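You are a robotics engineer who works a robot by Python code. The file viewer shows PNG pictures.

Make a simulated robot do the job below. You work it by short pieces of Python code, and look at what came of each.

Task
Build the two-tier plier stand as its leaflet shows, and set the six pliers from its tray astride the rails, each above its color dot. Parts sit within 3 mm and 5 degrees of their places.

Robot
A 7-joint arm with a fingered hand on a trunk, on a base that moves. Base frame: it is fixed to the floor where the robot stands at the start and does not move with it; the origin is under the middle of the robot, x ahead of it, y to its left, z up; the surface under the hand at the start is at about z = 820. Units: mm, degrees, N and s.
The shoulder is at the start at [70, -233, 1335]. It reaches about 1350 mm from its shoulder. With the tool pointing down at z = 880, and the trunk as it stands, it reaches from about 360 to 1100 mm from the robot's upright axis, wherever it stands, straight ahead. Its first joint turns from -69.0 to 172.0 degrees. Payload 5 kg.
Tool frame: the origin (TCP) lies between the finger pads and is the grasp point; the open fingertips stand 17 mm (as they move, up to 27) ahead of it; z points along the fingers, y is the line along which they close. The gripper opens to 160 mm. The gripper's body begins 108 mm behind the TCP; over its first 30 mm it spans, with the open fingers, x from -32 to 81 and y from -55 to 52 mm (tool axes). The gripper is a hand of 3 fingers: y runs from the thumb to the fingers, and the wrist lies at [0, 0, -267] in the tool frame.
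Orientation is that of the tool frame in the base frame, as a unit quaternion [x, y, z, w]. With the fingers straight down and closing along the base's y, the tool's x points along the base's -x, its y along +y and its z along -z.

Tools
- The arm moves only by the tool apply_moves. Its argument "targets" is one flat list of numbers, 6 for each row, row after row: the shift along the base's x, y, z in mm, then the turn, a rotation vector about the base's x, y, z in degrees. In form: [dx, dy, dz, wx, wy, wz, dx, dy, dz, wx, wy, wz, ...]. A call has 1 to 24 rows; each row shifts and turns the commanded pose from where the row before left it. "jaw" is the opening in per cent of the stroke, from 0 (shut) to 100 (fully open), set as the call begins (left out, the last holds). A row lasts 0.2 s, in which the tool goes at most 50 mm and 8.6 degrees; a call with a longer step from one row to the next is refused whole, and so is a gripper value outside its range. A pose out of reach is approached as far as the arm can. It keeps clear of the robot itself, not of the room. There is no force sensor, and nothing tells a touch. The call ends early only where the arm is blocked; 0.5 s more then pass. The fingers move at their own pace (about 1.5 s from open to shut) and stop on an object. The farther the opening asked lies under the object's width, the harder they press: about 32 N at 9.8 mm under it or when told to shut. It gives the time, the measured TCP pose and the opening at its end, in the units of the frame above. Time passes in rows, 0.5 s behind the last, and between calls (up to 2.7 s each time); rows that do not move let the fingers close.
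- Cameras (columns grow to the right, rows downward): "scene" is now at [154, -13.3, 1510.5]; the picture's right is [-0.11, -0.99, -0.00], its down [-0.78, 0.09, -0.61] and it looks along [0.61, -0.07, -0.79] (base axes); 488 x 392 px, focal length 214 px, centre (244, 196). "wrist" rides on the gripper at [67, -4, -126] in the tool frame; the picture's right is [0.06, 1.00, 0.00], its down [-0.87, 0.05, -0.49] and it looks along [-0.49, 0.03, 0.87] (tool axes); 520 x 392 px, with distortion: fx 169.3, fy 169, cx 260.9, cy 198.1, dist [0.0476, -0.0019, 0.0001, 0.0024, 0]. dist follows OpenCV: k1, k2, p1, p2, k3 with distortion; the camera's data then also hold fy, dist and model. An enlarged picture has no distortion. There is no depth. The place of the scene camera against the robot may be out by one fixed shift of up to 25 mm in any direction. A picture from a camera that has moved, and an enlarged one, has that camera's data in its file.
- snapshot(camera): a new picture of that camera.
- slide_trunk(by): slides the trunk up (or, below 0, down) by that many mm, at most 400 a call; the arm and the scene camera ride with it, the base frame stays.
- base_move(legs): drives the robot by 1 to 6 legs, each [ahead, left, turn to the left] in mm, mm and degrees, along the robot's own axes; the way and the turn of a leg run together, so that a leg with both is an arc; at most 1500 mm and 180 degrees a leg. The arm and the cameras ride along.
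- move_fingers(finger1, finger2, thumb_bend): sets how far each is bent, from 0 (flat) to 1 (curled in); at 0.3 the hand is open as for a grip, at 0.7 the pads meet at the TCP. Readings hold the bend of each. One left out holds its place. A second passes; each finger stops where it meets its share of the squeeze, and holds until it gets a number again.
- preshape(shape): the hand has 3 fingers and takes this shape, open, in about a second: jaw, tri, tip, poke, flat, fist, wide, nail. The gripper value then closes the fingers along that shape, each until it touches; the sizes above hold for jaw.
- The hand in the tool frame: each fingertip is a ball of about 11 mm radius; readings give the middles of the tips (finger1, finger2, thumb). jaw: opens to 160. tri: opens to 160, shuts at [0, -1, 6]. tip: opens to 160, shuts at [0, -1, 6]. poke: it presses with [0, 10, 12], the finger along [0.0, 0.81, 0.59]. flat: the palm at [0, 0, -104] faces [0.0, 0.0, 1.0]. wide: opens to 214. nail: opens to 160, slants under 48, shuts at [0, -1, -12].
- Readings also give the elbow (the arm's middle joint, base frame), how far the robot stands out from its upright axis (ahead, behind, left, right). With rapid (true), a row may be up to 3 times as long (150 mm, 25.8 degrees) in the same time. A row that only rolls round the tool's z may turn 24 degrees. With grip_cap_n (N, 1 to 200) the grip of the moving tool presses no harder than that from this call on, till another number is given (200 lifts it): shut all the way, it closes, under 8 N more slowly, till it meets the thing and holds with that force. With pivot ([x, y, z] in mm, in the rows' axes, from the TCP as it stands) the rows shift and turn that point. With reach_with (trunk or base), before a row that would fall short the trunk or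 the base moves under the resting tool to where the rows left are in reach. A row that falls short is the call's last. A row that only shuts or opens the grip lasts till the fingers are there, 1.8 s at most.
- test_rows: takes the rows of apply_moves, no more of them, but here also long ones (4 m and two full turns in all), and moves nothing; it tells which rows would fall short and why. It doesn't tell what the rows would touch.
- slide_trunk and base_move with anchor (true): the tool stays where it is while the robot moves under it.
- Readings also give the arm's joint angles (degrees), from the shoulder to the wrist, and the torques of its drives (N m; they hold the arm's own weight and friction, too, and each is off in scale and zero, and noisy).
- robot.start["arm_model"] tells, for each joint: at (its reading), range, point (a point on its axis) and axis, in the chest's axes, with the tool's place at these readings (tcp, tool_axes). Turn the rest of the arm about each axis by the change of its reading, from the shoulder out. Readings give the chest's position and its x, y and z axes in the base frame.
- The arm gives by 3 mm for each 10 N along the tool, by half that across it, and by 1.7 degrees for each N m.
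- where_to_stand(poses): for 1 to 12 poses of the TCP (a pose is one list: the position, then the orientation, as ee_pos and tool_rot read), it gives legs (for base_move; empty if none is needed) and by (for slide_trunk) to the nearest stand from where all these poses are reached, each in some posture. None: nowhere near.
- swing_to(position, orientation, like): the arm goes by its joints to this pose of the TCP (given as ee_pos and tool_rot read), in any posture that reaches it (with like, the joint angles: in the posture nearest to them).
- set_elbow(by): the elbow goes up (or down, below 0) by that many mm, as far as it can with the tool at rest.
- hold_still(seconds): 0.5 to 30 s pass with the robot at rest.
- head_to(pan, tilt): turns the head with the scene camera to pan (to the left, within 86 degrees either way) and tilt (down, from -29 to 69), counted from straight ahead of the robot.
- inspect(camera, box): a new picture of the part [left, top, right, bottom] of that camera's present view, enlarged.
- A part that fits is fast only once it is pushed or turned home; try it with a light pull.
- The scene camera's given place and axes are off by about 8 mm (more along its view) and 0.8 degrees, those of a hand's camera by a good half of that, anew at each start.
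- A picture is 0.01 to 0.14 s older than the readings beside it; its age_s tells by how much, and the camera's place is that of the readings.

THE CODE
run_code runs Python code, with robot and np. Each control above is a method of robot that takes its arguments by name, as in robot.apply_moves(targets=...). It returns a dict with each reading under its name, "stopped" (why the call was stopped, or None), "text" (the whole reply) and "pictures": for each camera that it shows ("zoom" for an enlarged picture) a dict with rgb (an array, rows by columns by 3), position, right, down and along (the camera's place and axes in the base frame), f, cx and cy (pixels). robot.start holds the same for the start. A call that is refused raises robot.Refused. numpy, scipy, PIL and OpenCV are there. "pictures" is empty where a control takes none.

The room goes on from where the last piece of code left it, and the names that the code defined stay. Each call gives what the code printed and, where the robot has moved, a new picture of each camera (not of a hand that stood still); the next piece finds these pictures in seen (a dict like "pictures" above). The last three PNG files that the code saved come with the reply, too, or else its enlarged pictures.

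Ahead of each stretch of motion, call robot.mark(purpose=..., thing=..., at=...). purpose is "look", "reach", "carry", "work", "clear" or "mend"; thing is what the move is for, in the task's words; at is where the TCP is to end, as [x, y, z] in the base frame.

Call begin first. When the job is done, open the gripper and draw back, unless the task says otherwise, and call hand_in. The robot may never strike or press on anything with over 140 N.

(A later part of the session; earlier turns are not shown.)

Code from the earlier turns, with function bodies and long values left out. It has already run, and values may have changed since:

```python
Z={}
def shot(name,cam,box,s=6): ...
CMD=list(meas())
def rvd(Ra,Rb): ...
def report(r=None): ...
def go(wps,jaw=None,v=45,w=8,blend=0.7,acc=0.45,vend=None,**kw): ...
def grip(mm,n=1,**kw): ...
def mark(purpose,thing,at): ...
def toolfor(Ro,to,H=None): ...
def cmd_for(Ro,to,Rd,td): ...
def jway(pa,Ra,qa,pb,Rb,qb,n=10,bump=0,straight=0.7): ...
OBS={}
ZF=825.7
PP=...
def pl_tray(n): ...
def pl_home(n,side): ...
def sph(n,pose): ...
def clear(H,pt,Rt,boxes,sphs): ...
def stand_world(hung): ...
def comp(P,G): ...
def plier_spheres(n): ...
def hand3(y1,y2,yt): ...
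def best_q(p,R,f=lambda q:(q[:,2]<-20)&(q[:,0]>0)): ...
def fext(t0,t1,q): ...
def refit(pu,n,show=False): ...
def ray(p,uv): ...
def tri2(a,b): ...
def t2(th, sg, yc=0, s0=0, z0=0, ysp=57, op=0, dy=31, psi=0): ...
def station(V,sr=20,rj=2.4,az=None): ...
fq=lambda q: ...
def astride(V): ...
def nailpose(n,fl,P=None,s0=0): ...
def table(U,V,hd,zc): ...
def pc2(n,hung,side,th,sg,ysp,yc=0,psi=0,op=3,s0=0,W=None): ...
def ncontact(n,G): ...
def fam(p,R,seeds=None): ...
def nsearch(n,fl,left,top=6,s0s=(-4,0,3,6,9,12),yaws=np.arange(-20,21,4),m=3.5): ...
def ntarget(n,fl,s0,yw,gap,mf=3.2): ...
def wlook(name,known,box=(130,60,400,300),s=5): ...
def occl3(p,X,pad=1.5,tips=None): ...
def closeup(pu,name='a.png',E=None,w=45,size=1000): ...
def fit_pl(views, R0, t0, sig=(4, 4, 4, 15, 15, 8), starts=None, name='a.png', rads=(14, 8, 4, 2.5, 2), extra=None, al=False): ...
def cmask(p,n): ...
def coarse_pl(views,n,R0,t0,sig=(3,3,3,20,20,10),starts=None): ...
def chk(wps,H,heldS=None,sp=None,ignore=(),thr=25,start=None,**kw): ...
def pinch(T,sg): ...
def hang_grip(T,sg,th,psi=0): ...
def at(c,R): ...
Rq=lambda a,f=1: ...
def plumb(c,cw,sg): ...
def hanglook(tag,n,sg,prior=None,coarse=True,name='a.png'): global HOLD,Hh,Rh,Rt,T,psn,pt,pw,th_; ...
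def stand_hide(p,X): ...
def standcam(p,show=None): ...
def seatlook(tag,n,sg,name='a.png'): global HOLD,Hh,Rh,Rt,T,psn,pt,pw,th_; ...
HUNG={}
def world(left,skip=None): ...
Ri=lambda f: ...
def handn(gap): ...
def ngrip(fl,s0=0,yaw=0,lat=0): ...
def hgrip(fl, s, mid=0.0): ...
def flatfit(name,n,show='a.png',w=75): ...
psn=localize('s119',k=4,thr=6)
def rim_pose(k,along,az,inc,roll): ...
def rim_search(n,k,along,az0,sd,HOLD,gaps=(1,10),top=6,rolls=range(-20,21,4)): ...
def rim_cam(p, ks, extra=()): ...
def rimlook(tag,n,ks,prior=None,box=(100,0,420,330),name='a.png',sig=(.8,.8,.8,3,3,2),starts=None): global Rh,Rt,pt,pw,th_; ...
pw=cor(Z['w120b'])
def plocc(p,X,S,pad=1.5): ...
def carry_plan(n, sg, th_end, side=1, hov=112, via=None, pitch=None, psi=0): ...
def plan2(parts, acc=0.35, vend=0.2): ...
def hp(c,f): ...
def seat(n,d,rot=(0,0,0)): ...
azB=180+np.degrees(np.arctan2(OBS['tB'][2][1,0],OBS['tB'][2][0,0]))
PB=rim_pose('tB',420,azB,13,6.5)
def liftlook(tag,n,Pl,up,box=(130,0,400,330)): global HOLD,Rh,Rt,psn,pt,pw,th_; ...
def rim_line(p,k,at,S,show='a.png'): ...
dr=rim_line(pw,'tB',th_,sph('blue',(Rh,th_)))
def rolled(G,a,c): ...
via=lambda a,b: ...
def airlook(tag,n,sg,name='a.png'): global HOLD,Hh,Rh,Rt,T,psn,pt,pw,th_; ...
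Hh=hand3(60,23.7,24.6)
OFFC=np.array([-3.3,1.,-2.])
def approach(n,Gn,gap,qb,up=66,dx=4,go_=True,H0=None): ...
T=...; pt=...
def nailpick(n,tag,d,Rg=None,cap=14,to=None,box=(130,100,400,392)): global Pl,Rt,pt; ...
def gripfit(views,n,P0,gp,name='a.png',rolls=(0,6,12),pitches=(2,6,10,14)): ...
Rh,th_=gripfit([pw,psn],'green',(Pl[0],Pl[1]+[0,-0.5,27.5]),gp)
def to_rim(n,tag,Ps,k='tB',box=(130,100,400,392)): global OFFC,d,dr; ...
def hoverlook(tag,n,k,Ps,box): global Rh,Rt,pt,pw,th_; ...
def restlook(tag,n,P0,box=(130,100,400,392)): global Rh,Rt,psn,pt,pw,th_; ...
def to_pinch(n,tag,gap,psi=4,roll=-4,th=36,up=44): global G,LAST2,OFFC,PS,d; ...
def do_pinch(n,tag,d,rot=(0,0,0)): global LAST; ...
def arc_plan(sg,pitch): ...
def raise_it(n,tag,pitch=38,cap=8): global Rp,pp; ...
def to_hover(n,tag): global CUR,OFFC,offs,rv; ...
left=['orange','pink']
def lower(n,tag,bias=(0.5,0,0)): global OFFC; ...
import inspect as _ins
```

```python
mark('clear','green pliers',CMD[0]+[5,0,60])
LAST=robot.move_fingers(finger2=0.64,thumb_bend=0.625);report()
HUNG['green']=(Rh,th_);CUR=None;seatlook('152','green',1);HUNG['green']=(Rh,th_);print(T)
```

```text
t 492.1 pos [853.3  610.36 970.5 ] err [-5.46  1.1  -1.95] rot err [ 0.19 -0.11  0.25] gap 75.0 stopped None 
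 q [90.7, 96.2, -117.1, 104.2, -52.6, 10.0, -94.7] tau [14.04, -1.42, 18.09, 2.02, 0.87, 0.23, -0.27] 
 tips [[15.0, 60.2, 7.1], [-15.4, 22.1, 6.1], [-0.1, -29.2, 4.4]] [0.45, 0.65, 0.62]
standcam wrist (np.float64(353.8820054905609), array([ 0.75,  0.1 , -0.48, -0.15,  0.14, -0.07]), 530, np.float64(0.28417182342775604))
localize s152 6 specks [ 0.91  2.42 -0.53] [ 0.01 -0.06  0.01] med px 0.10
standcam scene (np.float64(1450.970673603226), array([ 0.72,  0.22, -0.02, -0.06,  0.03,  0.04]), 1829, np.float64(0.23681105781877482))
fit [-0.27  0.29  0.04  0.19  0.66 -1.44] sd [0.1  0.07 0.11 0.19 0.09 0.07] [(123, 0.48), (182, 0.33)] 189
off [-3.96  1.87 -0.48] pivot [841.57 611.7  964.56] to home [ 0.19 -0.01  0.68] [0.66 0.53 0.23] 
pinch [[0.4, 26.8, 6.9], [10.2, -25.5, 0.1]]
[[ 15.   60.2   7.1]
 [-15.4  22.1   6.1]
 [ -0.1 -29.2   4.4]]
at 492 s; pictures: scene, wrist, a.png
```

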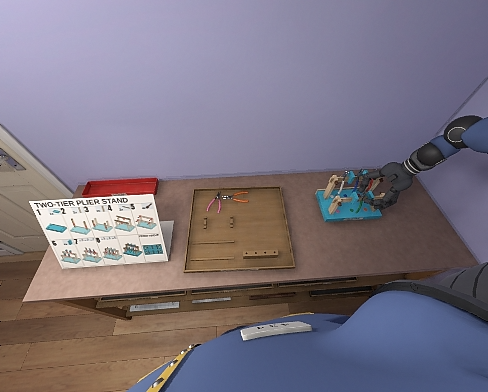

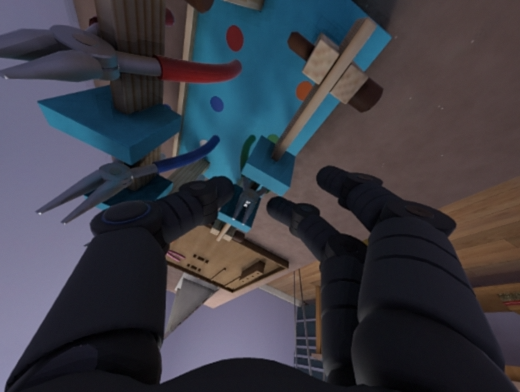

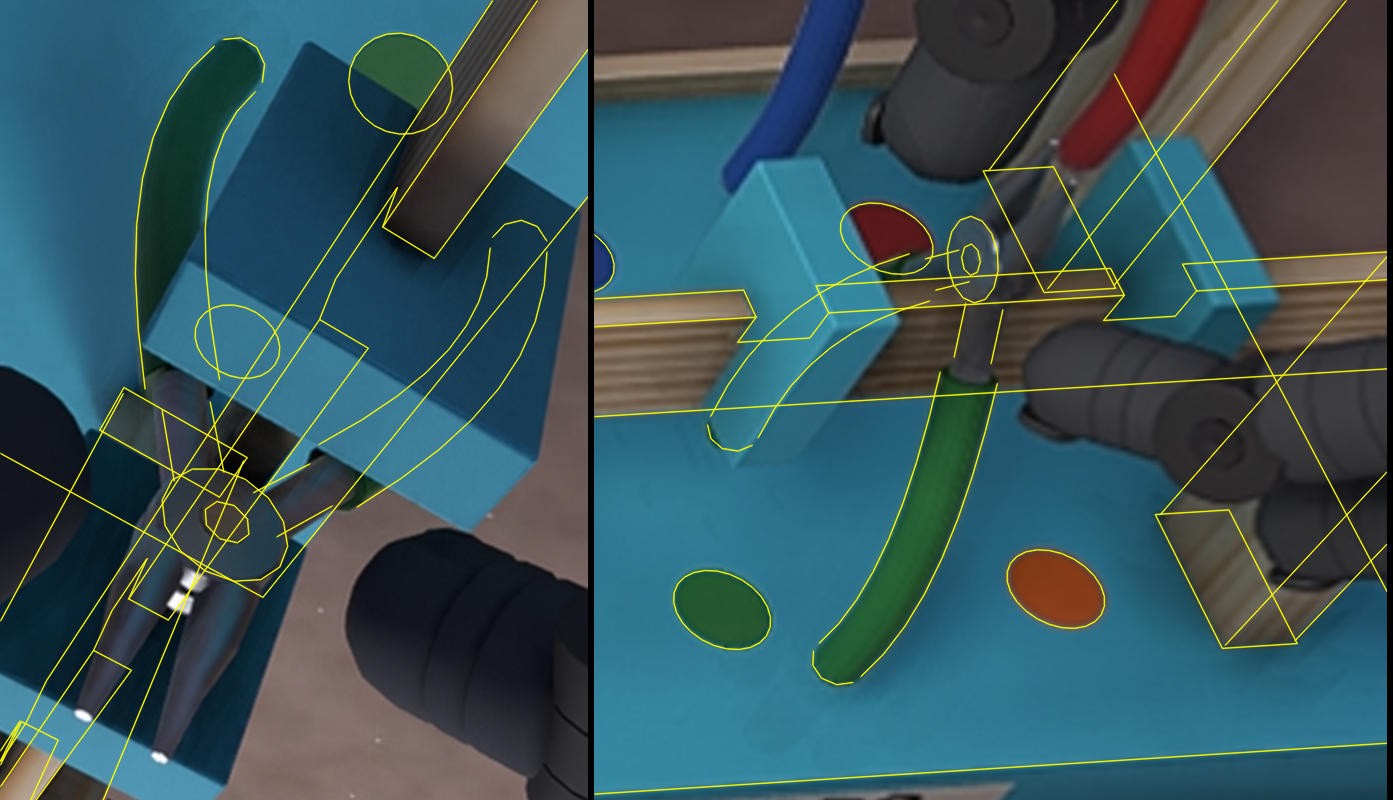

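```python
Hh=hand3(T[0,1],T[1,1],-T[2,1]);n='orange';Gn=hgrip(-1,68,mid=0.5)
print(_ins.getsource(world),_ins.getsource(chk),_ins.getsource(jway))
print(PP)
for up in(66,80,95): 
    print(up);approach(n,Gn,13,[73,37,-107,92,-62,-15,-14],up=up,go_=False)
```

```text
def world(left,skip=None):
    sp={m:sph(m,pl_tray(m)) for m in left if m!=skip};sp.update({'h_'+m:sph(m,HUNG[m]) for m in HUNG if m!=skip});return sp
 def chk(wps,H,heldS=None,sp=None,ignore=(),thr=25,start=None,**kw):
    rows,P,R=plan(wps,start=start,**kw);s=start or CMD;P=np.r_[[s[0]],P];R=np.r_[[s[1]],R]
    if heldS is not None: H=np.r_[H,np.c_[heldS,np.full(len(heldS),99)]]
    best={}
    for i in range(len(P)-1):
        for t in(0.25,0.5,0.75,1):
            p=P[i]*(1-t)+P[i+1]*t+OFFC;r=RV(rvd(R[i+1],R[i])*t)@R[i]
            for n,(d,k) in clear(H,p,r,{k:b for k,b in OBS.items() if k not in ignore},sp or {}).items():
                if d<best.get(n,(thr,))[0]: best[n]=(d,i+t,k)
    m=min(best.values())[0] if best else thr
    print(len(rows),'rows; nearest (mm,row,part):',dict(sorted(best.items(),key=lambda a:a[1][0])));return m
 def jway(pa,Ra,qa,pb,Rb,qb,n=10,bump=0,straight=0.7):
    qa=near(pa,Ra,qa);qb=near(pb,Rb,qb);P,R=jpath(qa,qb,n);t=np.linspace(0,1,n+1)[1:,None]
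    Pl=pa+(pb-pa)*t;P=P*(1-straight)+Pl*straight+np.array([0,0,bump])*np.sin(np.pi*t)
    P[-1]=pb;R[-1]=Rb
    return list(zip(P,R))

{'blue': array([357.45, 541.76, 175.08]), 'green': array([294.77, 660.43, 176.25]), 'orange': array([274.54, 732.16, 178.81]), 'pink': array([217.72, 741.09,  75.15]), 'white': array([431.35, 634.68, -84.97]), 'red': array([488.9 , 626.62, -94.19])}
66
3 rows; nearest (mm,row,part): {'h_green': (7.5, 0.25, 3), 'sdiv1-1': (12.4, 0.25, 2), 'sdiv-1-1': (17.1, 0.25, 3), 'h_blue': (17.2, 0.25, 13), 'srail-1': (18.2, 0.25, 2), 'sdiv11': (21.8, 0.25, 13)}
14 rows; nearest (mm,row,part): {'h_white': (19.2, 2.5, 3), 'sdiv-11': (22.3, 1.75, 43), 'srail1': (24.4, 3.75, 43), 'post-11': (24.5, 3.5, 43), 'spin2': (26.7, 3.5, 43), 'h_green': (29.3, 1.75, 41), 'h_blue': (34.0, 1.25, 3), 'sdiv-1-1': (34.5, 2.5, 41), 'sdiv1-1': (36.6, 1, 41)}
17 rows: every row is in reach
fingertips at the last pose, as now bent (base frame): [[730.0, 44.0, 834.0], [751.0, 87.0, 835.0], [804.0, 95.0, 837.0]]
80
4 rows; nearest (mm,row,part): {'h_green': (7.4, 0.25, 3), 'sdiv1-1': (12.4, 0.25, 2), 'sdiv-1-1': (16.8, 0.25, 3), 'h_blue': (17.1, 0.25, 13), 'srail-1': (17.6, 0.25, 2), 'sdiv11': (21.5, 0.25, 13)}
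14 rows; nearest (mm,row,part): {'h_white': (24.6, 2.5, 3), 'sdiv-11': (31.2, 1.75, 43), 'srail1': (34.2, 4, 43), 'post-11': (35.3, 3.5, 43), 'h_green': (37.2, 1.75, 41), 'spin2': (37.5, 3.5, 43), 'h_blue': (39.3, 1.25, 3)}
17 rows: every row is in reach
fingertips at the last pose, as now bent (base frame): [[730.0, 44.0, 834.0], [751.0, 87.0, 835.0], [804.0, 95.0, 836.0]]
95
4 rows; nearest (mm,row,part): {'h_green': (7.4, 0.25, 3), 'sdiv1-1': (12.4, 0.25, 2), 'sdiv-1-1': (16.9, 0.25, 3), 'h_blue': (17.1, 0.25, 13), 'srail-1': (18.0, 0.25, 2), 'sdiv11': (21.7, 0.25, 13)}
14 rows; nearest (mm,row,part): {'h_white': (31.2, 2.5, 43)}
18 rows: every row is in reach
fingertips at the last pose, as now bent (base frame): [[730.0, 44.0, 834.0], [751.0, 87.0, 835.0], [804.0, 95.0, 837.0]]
at 492 s; pictures: scene, wrist
```

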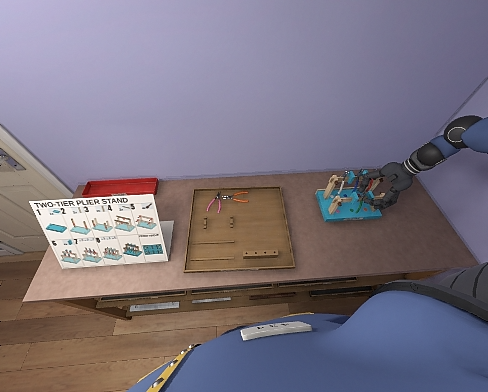

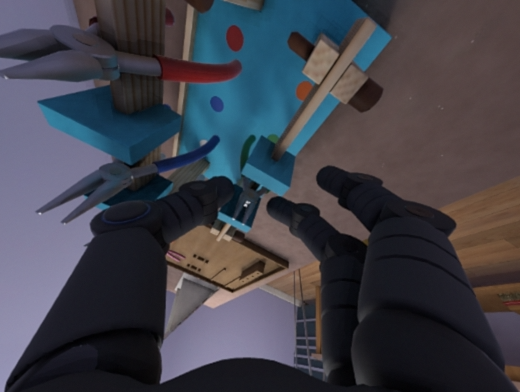

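```python
pk,Rk=comp(pl_tray(n),Gn);print(list(clear(handn(13),pk,Rk,OBS,world(left,n)).items())[:5])
c=min(v[0] for k,v in clear(handn(13),pk,Rk,OBS,world(left,n)).items() if k not in('trayfloor','bench'))
if c>8 and approach(n,Gn,13,[73,37,-107,92,-62,-15,-14],up=95):
    Z['w153']=shot('w153','wrist',[130,100,400,392],s=4);Pl,pt,Rt=flatfit('w153',n,w=70);pk,Rk=comp(Pl,Gn);d=pk-pt;print(d,rvd(Rk,Rt))
```

```text
[('trayfloor', (1.3, 1)), ('bench', (6.9, 1)), ('tB', (17.2, 13)), ('hold2', (34.1, 12)), ('pink', (80.4, 2))]
4 rows; nearest (mm,row,part): {'h_green': (7.4, 0.25, 3), 'sdiv1-1': (12.4, 0.25, 2), 'sdiv-1-1': (16.9, 0.25, 3), 'h_blue': (17.1, 0.25, 13), 'srail-1': (18.0, 0.25, 2), 'sdiv11': (21.7, 0.25, 13)}
14 rows; nearest (mm,row,part): {'h_white': (31.2, 2.5, 43)}
18 rows: every row is in reach
fingertips at the last pose, as now bent (base frame): [[730.0, 44.0, 834.0], [751.0, 87.0, 835.0], [804.0, 95.0, 837.0]]
t 497.5 pos [341.68 701.54 841.9 ] err [-4.24 -0.59 -1.8 ] rot err [-0.05 -0.15  0.47] gap 12.6 stopped None 
 q [78.2, 35.9, -112.7, 95.4, -61.5, -12.4, -10.1] tau [51.16, 2.75, 16.15, 1.88, 0.01, 0.05, 0.03] 
 tips [[14.8, 16.9, -12.2], [-14.3, 16.7, -11.9], [0.0, -17.9, -12.1]] [0.72, 0.72, 0.58]
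fit [-0.17  0.66  0.62  0.16  0.03  0.14] sd [0.07 0.05 0.09 0.18 0.09 0.04] [(210, 0.43)] 129
tool [340.69 703.24 843.35] off [-5.23  1.11 -0.35] [-0.12 -0.11  0.44] plier [274.37 732.82 830.68] 178.95425324273916
[  1.13   1.71 -17.53] [-0.04  0.08 -0.3 ]
at 498 s; pictures: scene, wrist, a.png
```

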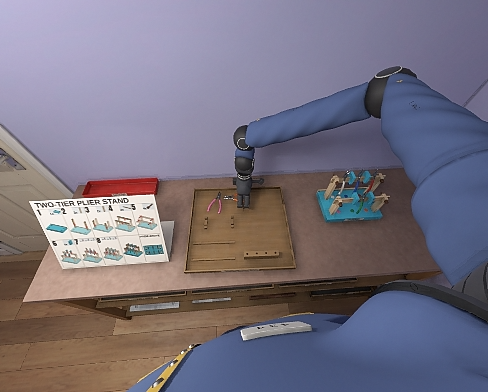

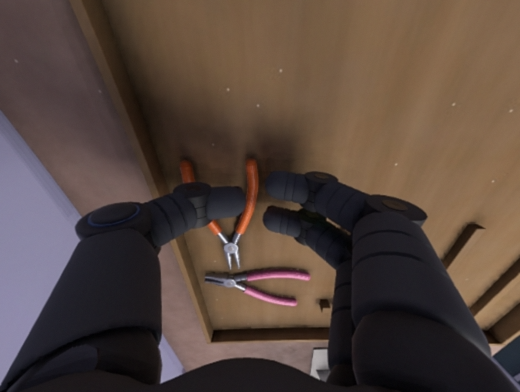

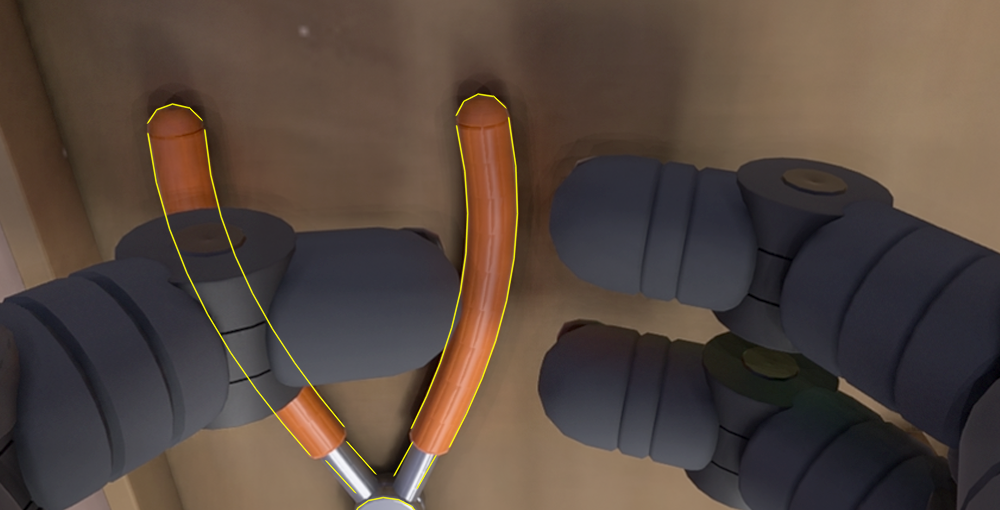

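```python
print(Rt[:,1],PB[1],azB)
PP[n]=np.array([Pl[1][0],Pl[1][1],np.degrees(np.arctan2(Pl[0][1,0],Pl[0][0,0]))])
ok=nailpick(n,'154',d+0.5*Rt[:,1]*[1,1,0]+[0,0,-1.4],to=PB[1]);print(ok)
```

```text
[-0.12 -0.99  0.  ] [415.02 783.91 846.43] 179.34626704697973
t 498.6 pos [342.33 703.72 823.6 ] err [-4.66  0.38 -1.17] rot err [-0.05 -0.15  0.47] gap 12.6 stopped None 
 q [76.9, 35.6, -112.9, 93.7, -60.3, -12.7, -11.4] tau [46.47, 1.62, 15.0, 1.87, 0.41, 0.1, -0.24] 
 tips [[14.8, 16.9, -12.2], [-14.3, 16.7, -11.9], [0.0, -17.9, -12.1]] [0.72, 0.72, 0.58]
dF [1.38 0.07 6.31]
fit [ 0.77 -0.29 -0.81  0.16  0.04  0.13] sd [0.06 0.04 0.07 0.15 0.08 0.04] [(233, 0.43)] 145
tool [343.29 705.28 824.39] off [-3.7   1.94 -0.38] [-0.09 -0.16  0.55] plier [275.13 732.54 829.25] 179.0808686241485
tcp under plane -4.8589001433015255
t 499.5 pos [342.67 703.51 824.1 ] err [-4.32  0.16 -0.67] rot err [-0.1  -0.05  0.47] gap 4.2 stopped None 
 q [76.9, 35.5, -112.9, 93.7, -60.3, -12.7, -11.5] tau [48.92, 2.36, 14.06, 3.9, 0.12, 0.23, 0.02] 
 tips [[15.6, 11.0, -11.9], [-14.9, 10.6, -12.5], [0.5, -14.2, -14.7]] [0.74, 0.74, 0.6]
t 501.2 pos [342.48 705.28 852.4 ] err [-4.51  1.93 -1.37] rot err [-0.21 -0.1   0.47] gap 2.0 stopped None 
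 q [78.6, 36.4, -111.9, 95.8, -62.5, -12.1, -10.2] tau [50.23, 3.01, 16.19, 4.87, 0.26, -0.05, 0.0] 
 tips [[15.6, 11.0, -11.9], [-15.2, 11.0, -13.2], [0.0, -12.4, -13.8]] [0.74, 0.74, 0.86]
localize s154l 8 specks [ 1.42  2.64 -0.74] [ 0.04 -0.05  0.  ] med px 0.09
coarse [ 0.04 -1.92 -3.57  7.43  3.15 -0.5 ] 38.7
fit [ 0.14 -0.53 -1.14 -4.22 -3.38  1.84  1.03] sd [0.12 0.08 0.14 0.55 0.39 0.19 0.13] [(119, 0.48), (78, 0.71)] 91
in hand [-70.13 -16.01   1.7 ] turned [ 3.25 -0.33  1.23] lowest 18.267077864199223
True
at 501 s; pictures: scene, wrist, b.png, a.png
```

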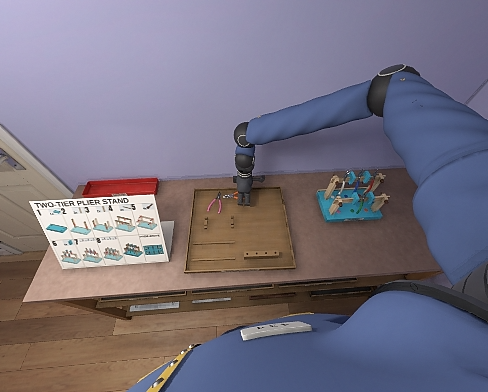

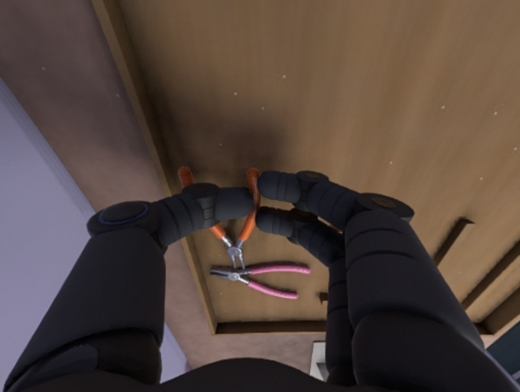

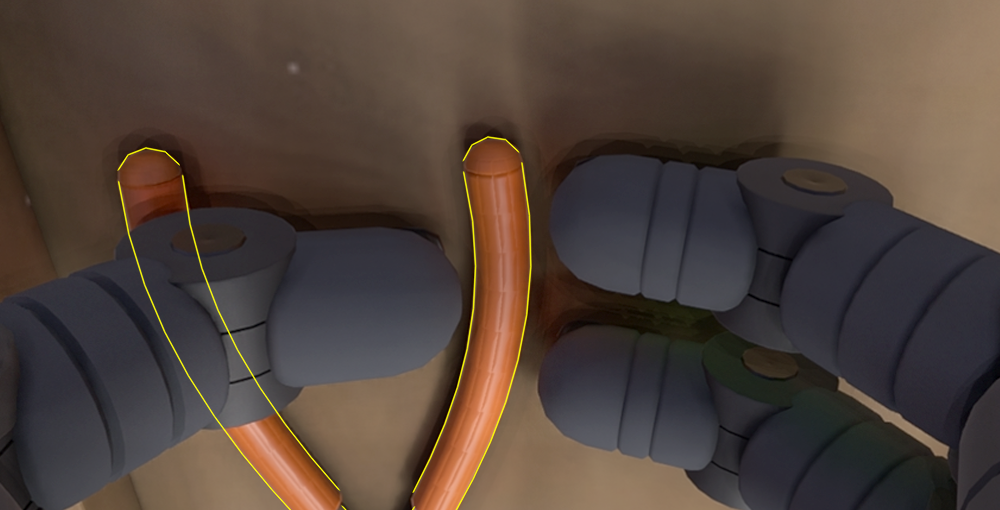

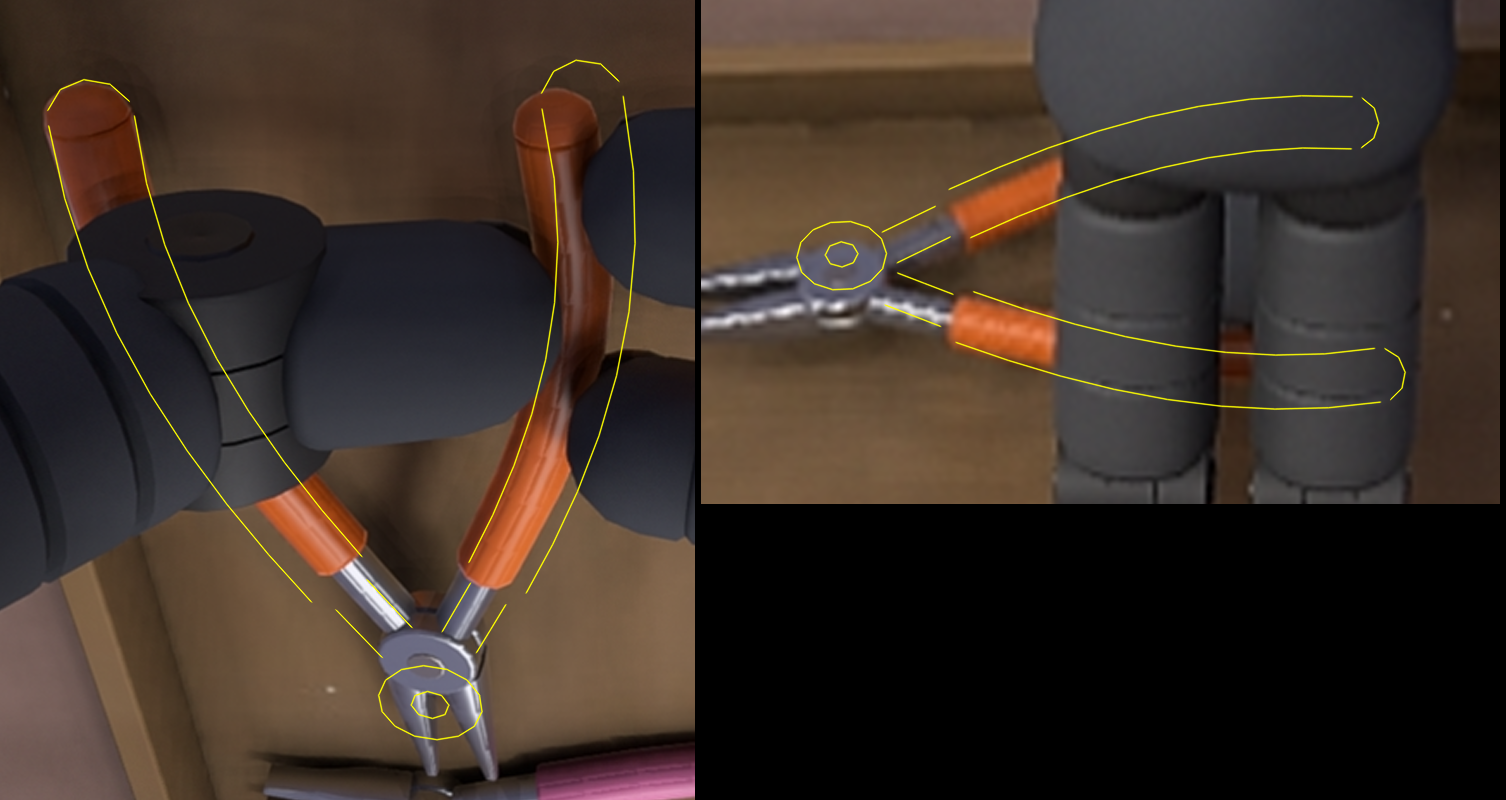

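```python
gp=np.array([-68,26.8,0]);Rh,th_=gripfit([pw,psn],n,(Pl[0],Pl[1]+[0,0,27.5]),gp,rolls=(-6,0,6,12),pitches=(0,4,8,12,16));HOLD=(Rt.T@Rh,Rt.T@(th_-pt))
S=sph(n,(Rh,th_));print(th_,np.degrees(np.arcsin(Rh[2,:2])),(S[:,2]-S[:,3]).min()-ZF,HOLD[1])
```

```text
fit [  0.63  -1.34 -13.77   8.52   7.67   0.57] sd [0.07 0.04 0.08 0.15 0.08 0.05] [(176, 0.53), (102, 0.56)] 144
[275.76 731.2  842.98] [-7.63  8.69] 10.65531943006431 [-69.85 -17.17   9.26]
at 501 s; pictures: a.png
```

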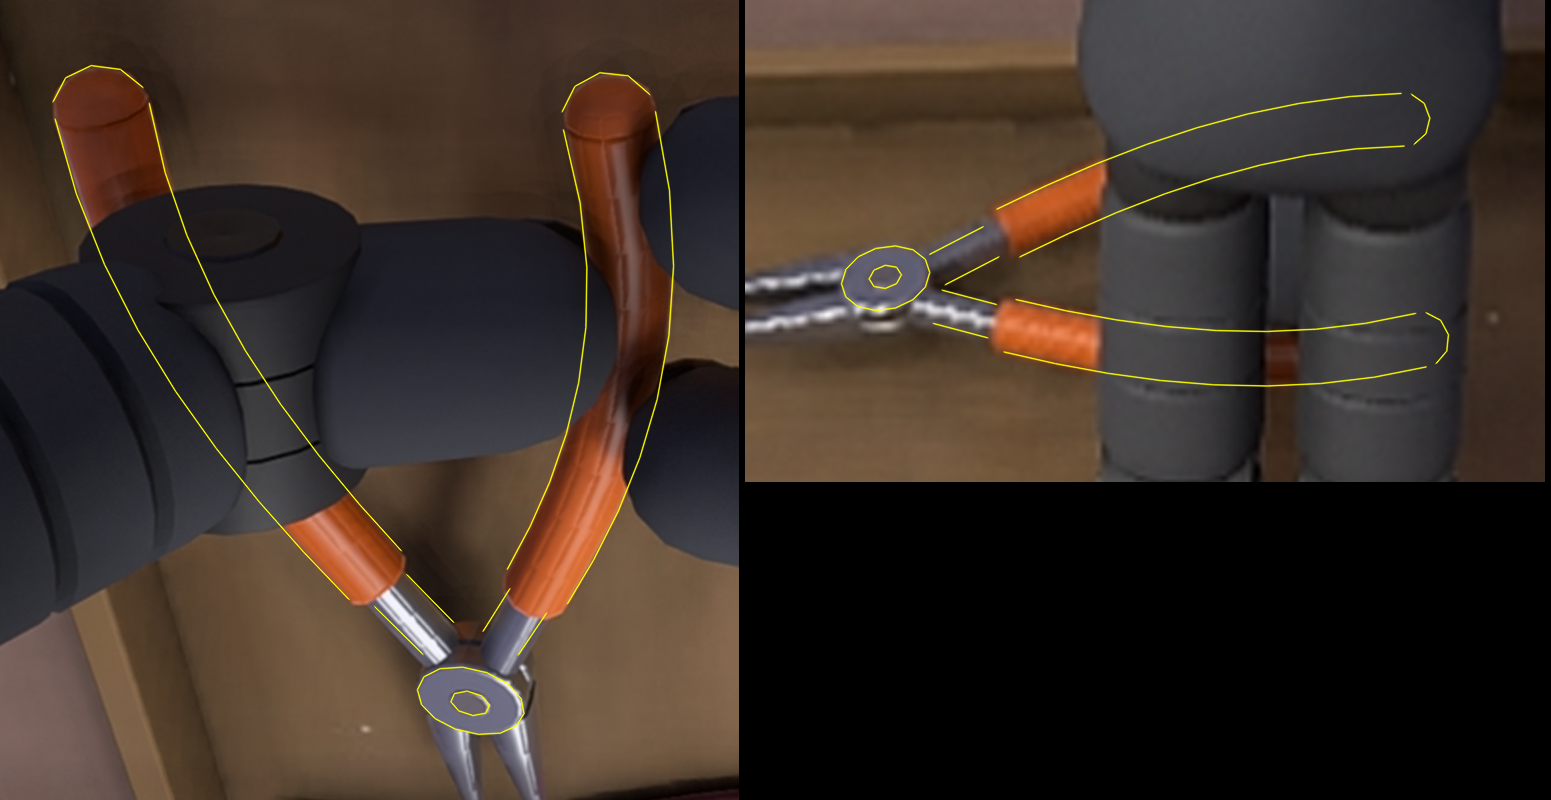

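```python
print(rim_search(n,'tB',420,azB,1,HOLD))
Ps=rim_pose('tB',420,azB-8,6,0);ps_,Rs_=toolfor(*Ps);S=sph(n,Ps)
print(ps_,list(clear(handn(1),ps_,Rs_,OBS,world(left,n)).items())[:4],list(clear(handn(10),ps_,Rs_,OBS,world(left,n)).items())[:4],(S[:,2]-S[:,3])[[34,61]],best_q(ps_,Rs_))
```

```text
[(np.float64(4.9), np.float64(10.9), 10, 7, 0, 1.1, np.float64(1.2)), (np.float64(4.9), np.float64(10.9), 12, 7, 0, 2.0, np.float64(0.7)), (np.float64(6.7), np.float64(9.1), 12, 7, 4, 1.0, np.float64(0.8)), (np.float64(4.5), np.float64(14.1), 6, 6, -4, 1.3, np.float64(2.0)), (np.float64(4.5), np.float64(14.1), 8, 6, -4, 1.7, np.float64(1.7)), (np.float64(6.3), np.float64(12.3), 8, 6, 0, 1.7, np.float64(1.6))]
[477.12 747.59 835.38] [('tB', (2.0, 3)), ('trayfloor', (6.0, 1)), ('bench', (11.6, 1)), ('tR', (26.9, 1))] [('tB', (1.7, 3)), ('trayfloor', (5.5, 1)), ('bench', (11.1, 1)), ('tR', (27.1, 3))] [832.03 832.03] (39, [66, 57, -101, 99, -44, -18, -26])
at 501 s; pictures: none, as the robot has not moved
```

```python
to_rim(n,'155',Ps);print(d,dr)
```

```text
8 rows; nearest (mm,row,part): {'tB': (6.4, 8, 99), 'trayfloor': (12.9, 8, 1), 'bench': (18.5, 8, 1), 'pink': (19.5, 0.25, 99), 'tR': (20.2, 8, 99)}
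8 rows: every row is in reach
fingertips at the last pose, as now bent (base frame): [[880.0, -28.0, 848.0], [871.0, 0.0, 856.0], [897.0, -8.0, 856.0]]
t 503.5 pos [476.75 748.62 841.1 ] err [-3.57  2.02 -2.78] rot err [-0.08 -0.14  0.42] gap 2.0 stopped None 
 q [75.2, 55.9, -112.0, 101.0, -40.8, -16.6, -21.7] tau [41.88, 6.55, 18.16, 4.58, 1.39, 0.01, 0.05] 
 tips [[15.6, 11.0, -11.9], [-15.2, 11.0, -13.2], [0.0, -12.4, -13.8]] [0.74, 0.74, 0.86]
fit [-0.73  0.17 -0.66 -0.16 -0.26  0.21] sd [0.1  0.07 0.08 0.17 0.1  0.05] [(173, 0.59)] 84
rim -1.0 [-1.01 -0.41] 181
off [-3.35  3.01 -2.17] to go [ 0.88 -3.11 -5.82] [-0.45 -0.24 -0.23]
[ 0.88 -3.11 -5.82] [-0.01 -1.01 -0.  ]
at 503 s; pictures: scene, wrist, b.png, a.png
```

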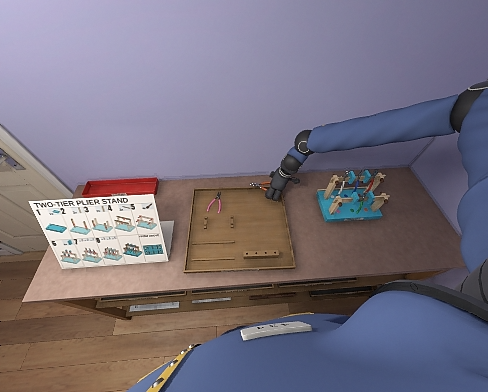

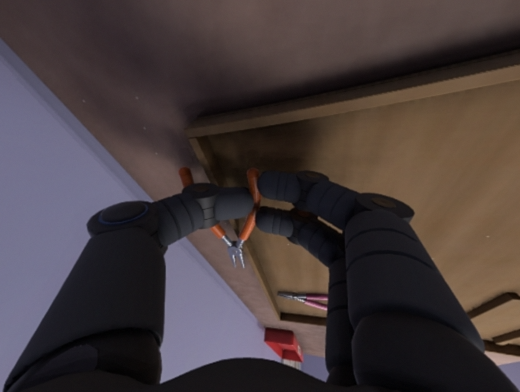

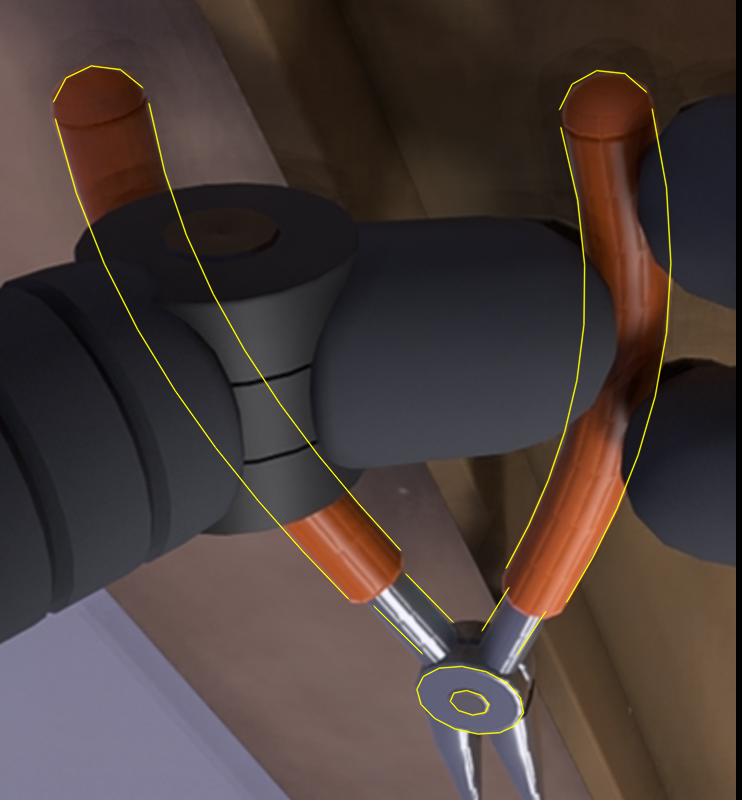

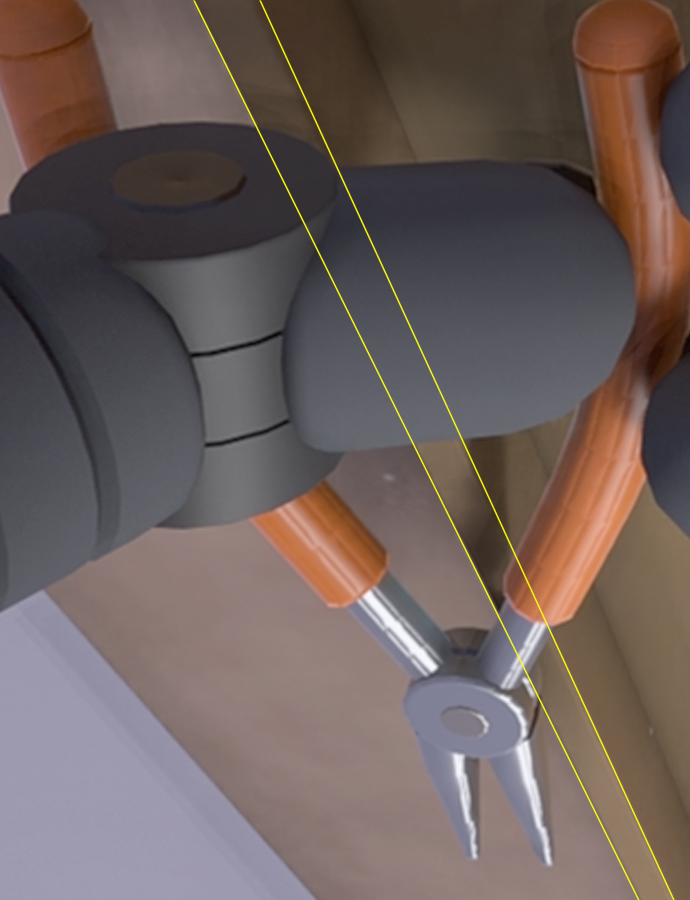

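```python
seat(n,np.array([0,d[1],d[2]]))
mark('clear','orange pliers',CMD[0]+[0,0,44]);grip(11)
P0=rim_pose('tB',421,azB-8,14,7);restlook('156',n,(P0[0],P0[1]+dr+[0,0,1.5]))
```

```text
t 504.6 pos [475.96 746.04 835.5 ] err [-4.36  2.56 -2.56] rot err [ 0.07 -0.2   0.4 ] gap 2.0 stopped None 
 q [74.6, 55.8, -112.1, 100.8, -40.2, -17.0, -21.9] tau [39.66, 5.18, 17.28, 5.69, 1.48, -0.23, -0.04] 
 tips [[15.6, 11.0, -11.9], [-15.2, 11.0, -13.2], [0.0, -12.4, -13.8]] [0.74, 0.74, 0.86]
dF [ 1.2  -0.51  3.39]
t 505.8 pos [475.96 746.04 835.5 ] err [-4.36  2.56 -2.56] rot err [ 0.07 -0.2   0.4 ] gap 10.6 stopped None 
 q [74.6, 55.8, -112.1, 100.8, -40.2, -17.0, -21.9] tau [40.77, 7.54, 16.77, 4.25, 1.31, -0.21, -0.13] 
 tips [[14.3, 15.5, -12.0], [-15.0, 15.5, -12.3], [-0.8, -16.6, -14.0]] [0.72, 0.72, 0.58]
fit [-1.39  1.63 -0.15 -0.25  0.8  -1.29] sd [0.15 0.08 0.1  0.22 0.1  0.06] [(213, 0.51)] 109
pivot [414.83 783.63 847.86] az 170.12507459933312 inc 13.049487489245466 roll 6.857401740428221 tips [820.18 826.47] off [-3.49  3.38 -2.3 ]
at 506 s; pictures: scene, wrist, a.png
```

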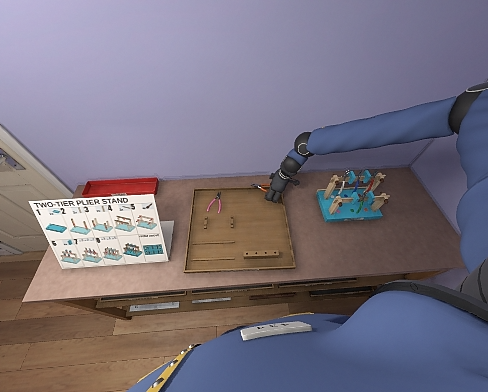

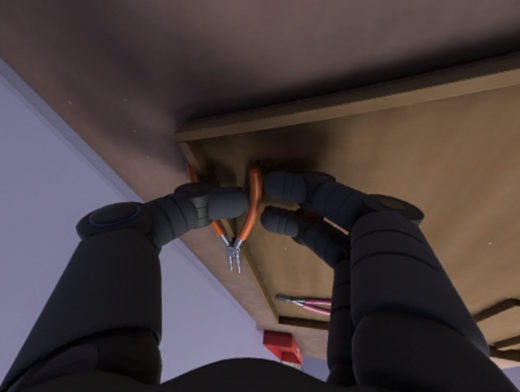

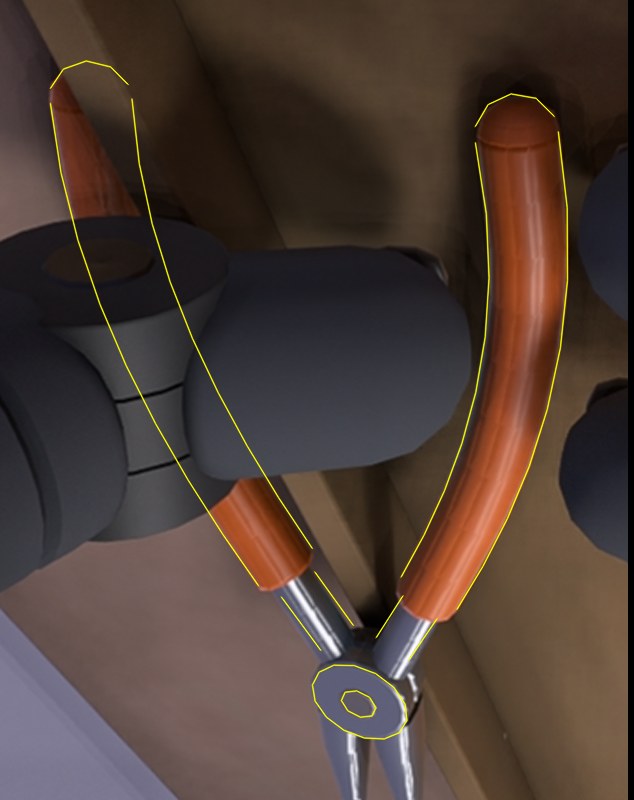

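```python
HOLD_g=None
for ys in(60,65,69,73,78,84):
    G_,H_=t2(36,1,op=8,z0=0.3,s0=1.5,ysp=ys,dy=29.5,psi=4);G_=rolled(G_,-4,[1.5,0,0.3])
    pk,Rk=comp(pl_home(n,1),G_);pk2,Rk2=comp((Rh,th_),G_)
    print(ys,'home',list(clear(H_,pk,Rk,*stand_world(list(HUNG))).items())[:3],'rim',list(clear(H_,pk2,Rk2,OBS,world(left,n)).items())[:2])
```

```text
60 home [('spin3', (8.4, 13)), ('spin1', (10.1, 1)), ('srail-1', (11.6, 2))] rim [('tB', (10.0, 2)), ('trayfloor', (10.2, 42))]
65 home [('spin3', (8.4, 13)), ('srail-1', (11.6, 2)), ('spin1', (11.7, 2))] rim [('tB', (10.0, 2)), ('trayfloor', (10.2, 42))]
69 home [('spin3', (8.4, 13)), ('srail-1', (11.6, 2)), ('spin1', (11.7, 2))] rim [('tB', (10.0, 2)), ('trayfloor', (10.2, 42))]
73 home [('spin3', (8.4, 13)), ('srail-1', (11.6, 2)), ('spin1', (11.7, 2))] rim [('tB', (10.0, 2)), ('trayfloor', (10.2, 42))]
78 home [('spin3', (8.4, 13)), ('srail-1', (11.6, 2)), ('spin1', (11.7, 2))] rim [('tB', (10.0, 2)), ('trayfloor', (10.2, 42))]
84 home [('spin3', (8.4, 13)), ('srail-1', (11.6, 2)), ('spin1', (11.7, 2))] rim [('tB', (10.0, 2)), ('trayfloor', (10.2, 42))]
at 506 s; pictures: none, as the robot has not moved
```

```python
Rg_=np.array([[0.85,0.4,-0.34],[0.45,-0.89,0.08],[-0.27,-0.22,-0.94]]);u,_,v=np.linalg.svd(Rg_);Rg_=u@v
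pg_=np.array([855.5,610.1,978.1])+pl_home('orange',1)[1]-pl_home('green',1)[1]
for ys in(60,65,69,73,78,84):
    print(ys,list(clear(hand3(ys,8,20),pg_,Rg_,*stand_world(list(HUNG))).items())[:4],list(clear(hand3(ys,22,29),pg_,Rg_,*stand_world(list(HUNG))).items())[:3])
print(best_q(pg_,Rg_))
```

```text
60 [('srail-1', (9.6, 42)), ('spin1', (12.5, 1)), ('sdiv1-1', (18.3, 2)), ('post1-1', (20.4, 2))] [('spin1', (12.5, 1)), ('red', (17.2, 13)), ('post1-1', (18.2, 2))]
65 [('srail-1', (9.6, 42)), ('spin1', (16.9, 1)), ('sdiv1-1', (18.3, 2)), ('post1-1', (20.4, 2))] [('spin1', (16.9, 1)), ('red', (17.2, 13)), ('post1-1', (18.2, 2))]
69 [('srail-1', (9.6, 42)), ('sdiv1-1', (18.3, 2)), ('post1-1', (20.4, 2)), ('red', (20.4, 13))] [('red', (17.2, 13)), ('post1-1', (18.2, 2)), ('sdiv1-1', (18.4, 3))]
73 [('srail-1', (9.6, 42)), ('sdiv1-1', (18.3, 2)), ('post1-1', (20.4, 2)), ('red', (20.4, 13))] [('red', (17.2, 13)), ('post1-1', (18.2, 2)), ('sdiv1-1', (18.4, 3))]
78 [('srail-1', (9.6, 42)), ('sdiv1-1', (18.3, 2)), ('post1-1', (20.4, 2)), ('red', (20.4, 13))] [('red', (17.2, 13)), ('post1-1', (18.2, 2)), ('sdiv1-1', (18.4, 3))]
84 [('srail-1', (9.6, 42)), ('sdiv1-1', (18.3, 2)), ('post1-1', (20.4, 2)), ('red', (20.4, 13))] [('red', (17.2, 13)), ('post1-1', (18.2, 2)), ('sdiv1-1', (18.4, 3))]
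(43, [18, 98, -56, 98, -41, 21, -96])
at 506 s; pictures: none, as the robot has not moved
```

```python
ok=to_pinch(n,'157',116);print(ok,d)
```

```text
(10, [84, 22, -127, 74, -74, 1, -43]) [('tB', (10.0, 2)), ('trayfloor', (10.2, 42)), ('bench', (10.9, 43)), ('wall', (39.5, 33))]
9 rows; nearest (mm,row,part): {'trayfloor': (22.3, 0.25, 41), 'bench': (25.9, 9, 43), 'wall': (32.4, 9, 13), 'tB': (38.6, 0.25, 3), 'orange': (39.7, 1.75, 3)}
3 rows; nearest (mm,row,part): {'tB': (5.9, 0.25, 3), 'orange': (7.3, 0.25, 3), 'trayfloor': (8.8, 0.25, 1), 'bench': (14.4, 0.25, 1)}
10 rows: every row is in reach
fingertips at the last pose, as now bent (base frame): [[890.0, 47.0, 875.0], [866.0, 63.0, 866.0], [897.0, 81.0, 865.0]]
t 508.7 pos [418.13 785.01 882.9 ] err [-3.83 -1.3  -0.54] rot err [-0.04  0.01  0.52] gap 114.3 stopped None 
 q [85.7, 23.9, -124.1, 77.6, -76.8, -0.2, -42.1] tau [56.55, 0.9, 13.9, -0.14, -1.34, -0.32, -0.02] 
 tips [[15.5, 68.3, 6.6], [-15.0, 68.1, 6.4], [0.0, -69.4, 5.0]] [0.41, 0.41, 0.42]
t 510.0 pos [418.56 787.21 881.8 ] err [-3.4   0.91 -1.64] rot err [ 0.14 -0.    0.44] gap 80.5 stopped None 
 q [85.6, 23.9, -124.1, 77.5, -76.7, -0.2, -42.1] tau [55.66, 0.03, 14.57, -0.37, -1.28, -0.16, 0.05] 
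 tips [[15.5, 68.3, 6.6], [-14.6, 34.9, 6.4], [0.0, -26.2, 5.4]] [0.41, 0.58, 0.63]
fit [-0.43 -0.4   1.95 -0.89 -0.64 -0.32] sd [0.06 0.08 0.29 0.17 0.18 0.05] [(297, 0.43)] 177
off [-4.2   1.36 -0.36] pivot [414.4  783.23 849.81] to go [ -0.13  -1.22 -25.16] [ 0.96  0.44 -1.07] 
tips [[-38.4, 50.1, 52.7], [-3.5, 35.6, 28.3], [13.5, -24.6, 22.8]]
True [ -0.13  -1.22 -25.16]
at 510 s; pictures: scene, wrist, a.png
```

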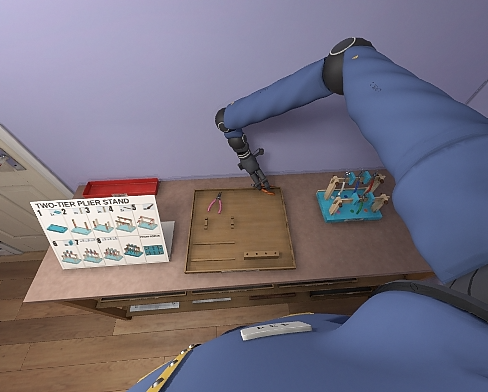

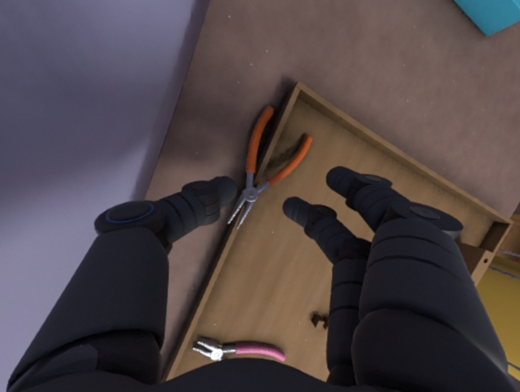

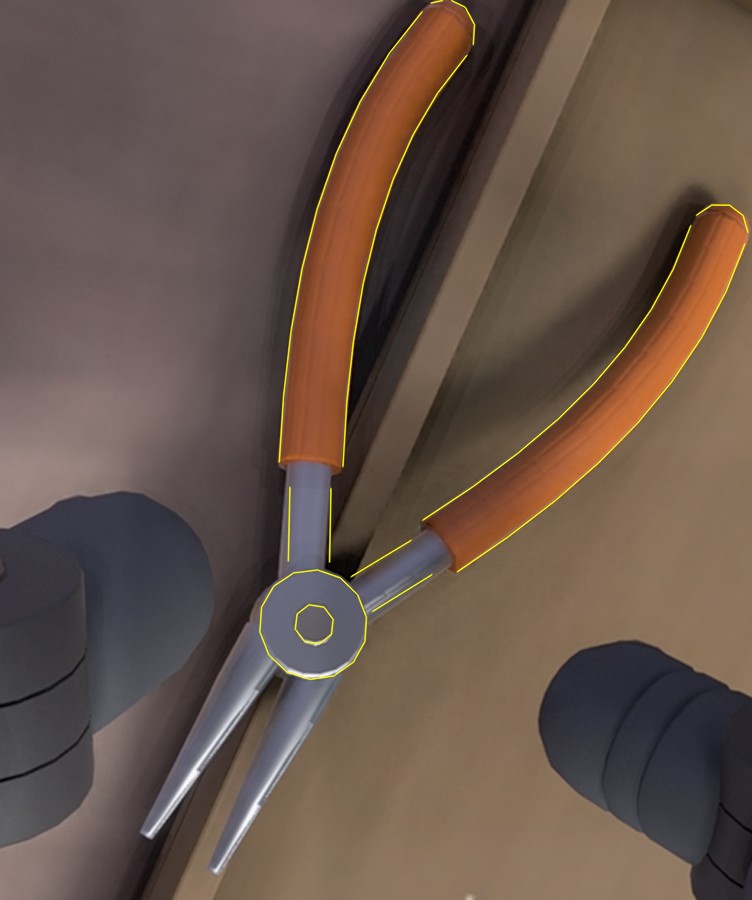

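```python
ok=do_pinch(n,'158',d+[0,0,-0.6],(0,0,-1));print(ok)
```

```text
t 511.3 pos [416.8  786.66 855.4 ] err [-5.03  1.57 -2.28] rot err [-0.22  0.08  0.37] gap 78.4 stopped None 
 q [83.5, 23.0, -124.2, 74.8, -75.6, -0.3, -42.4] tau [58.66, 1.47, 13.53, -1.88, -1.3, -0.22, -0.01] 
 tips [[15.5, 68.3, 6.6], [-15.8, 22.9, 6.0], [-0.1, -23.7, 4.7]] [0.41, 0.64, 0.64]
fit [-0.07  2.66 -0.43 -0.13 -0.48 -0.02] sd [0.05 0.09 0.27 0.15 0.18 0.05] [(278, 0.48)] 158
off [-4.36  4.13 -1.79] pivot [414.33 785.89 849.38] to go [ 0.15 -0.14  1.58] [ 1.16  0.81 -0.23] 
tips [[-43.8, 49.1, 26.9], [-3.2, 24.1, -0.8], [6.3, -24.2, -2.1]]
t 512.5 pos [416.77 786.8  855.5 ] err [-5.07  1.71 -2.18] rot err [-0.22  0.08  0.37] gap 70.6 stopped None 
 q [83.5, 23.1, -124.2, 74.8, -75.6, -0.3, -42.4] tau [56.84, 0.13, 14.3, -0.78, -1.48, -0.16, -0.11] 
 tips [[15.5, 68.3, 6.6], [-14.6, 14.3, 5.9], [-0.5, -16.4, 4.9]] [0.41, 0.69, 0.68]
fit [-0.49  0.85 -0.03 -1.16 -0.08 -2.29] sd [0.06 0.1  0.31 0.16 0.21 0.06] [(279, 0.49)] 157
off [-4.51  4.26 -1.7 ] pivot [413.84 786.74 849.35] to go [-0.09  0.37  1.51] [ 1.68  0.48 -2.74] 
tips [[-46.1, 47.4, 28.0], [-1.5, 16.6, -1.6], [3.6, -16.8, -1.0]]
True
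at 513 s; pictures: scene, wrist, b.png, a.png
```

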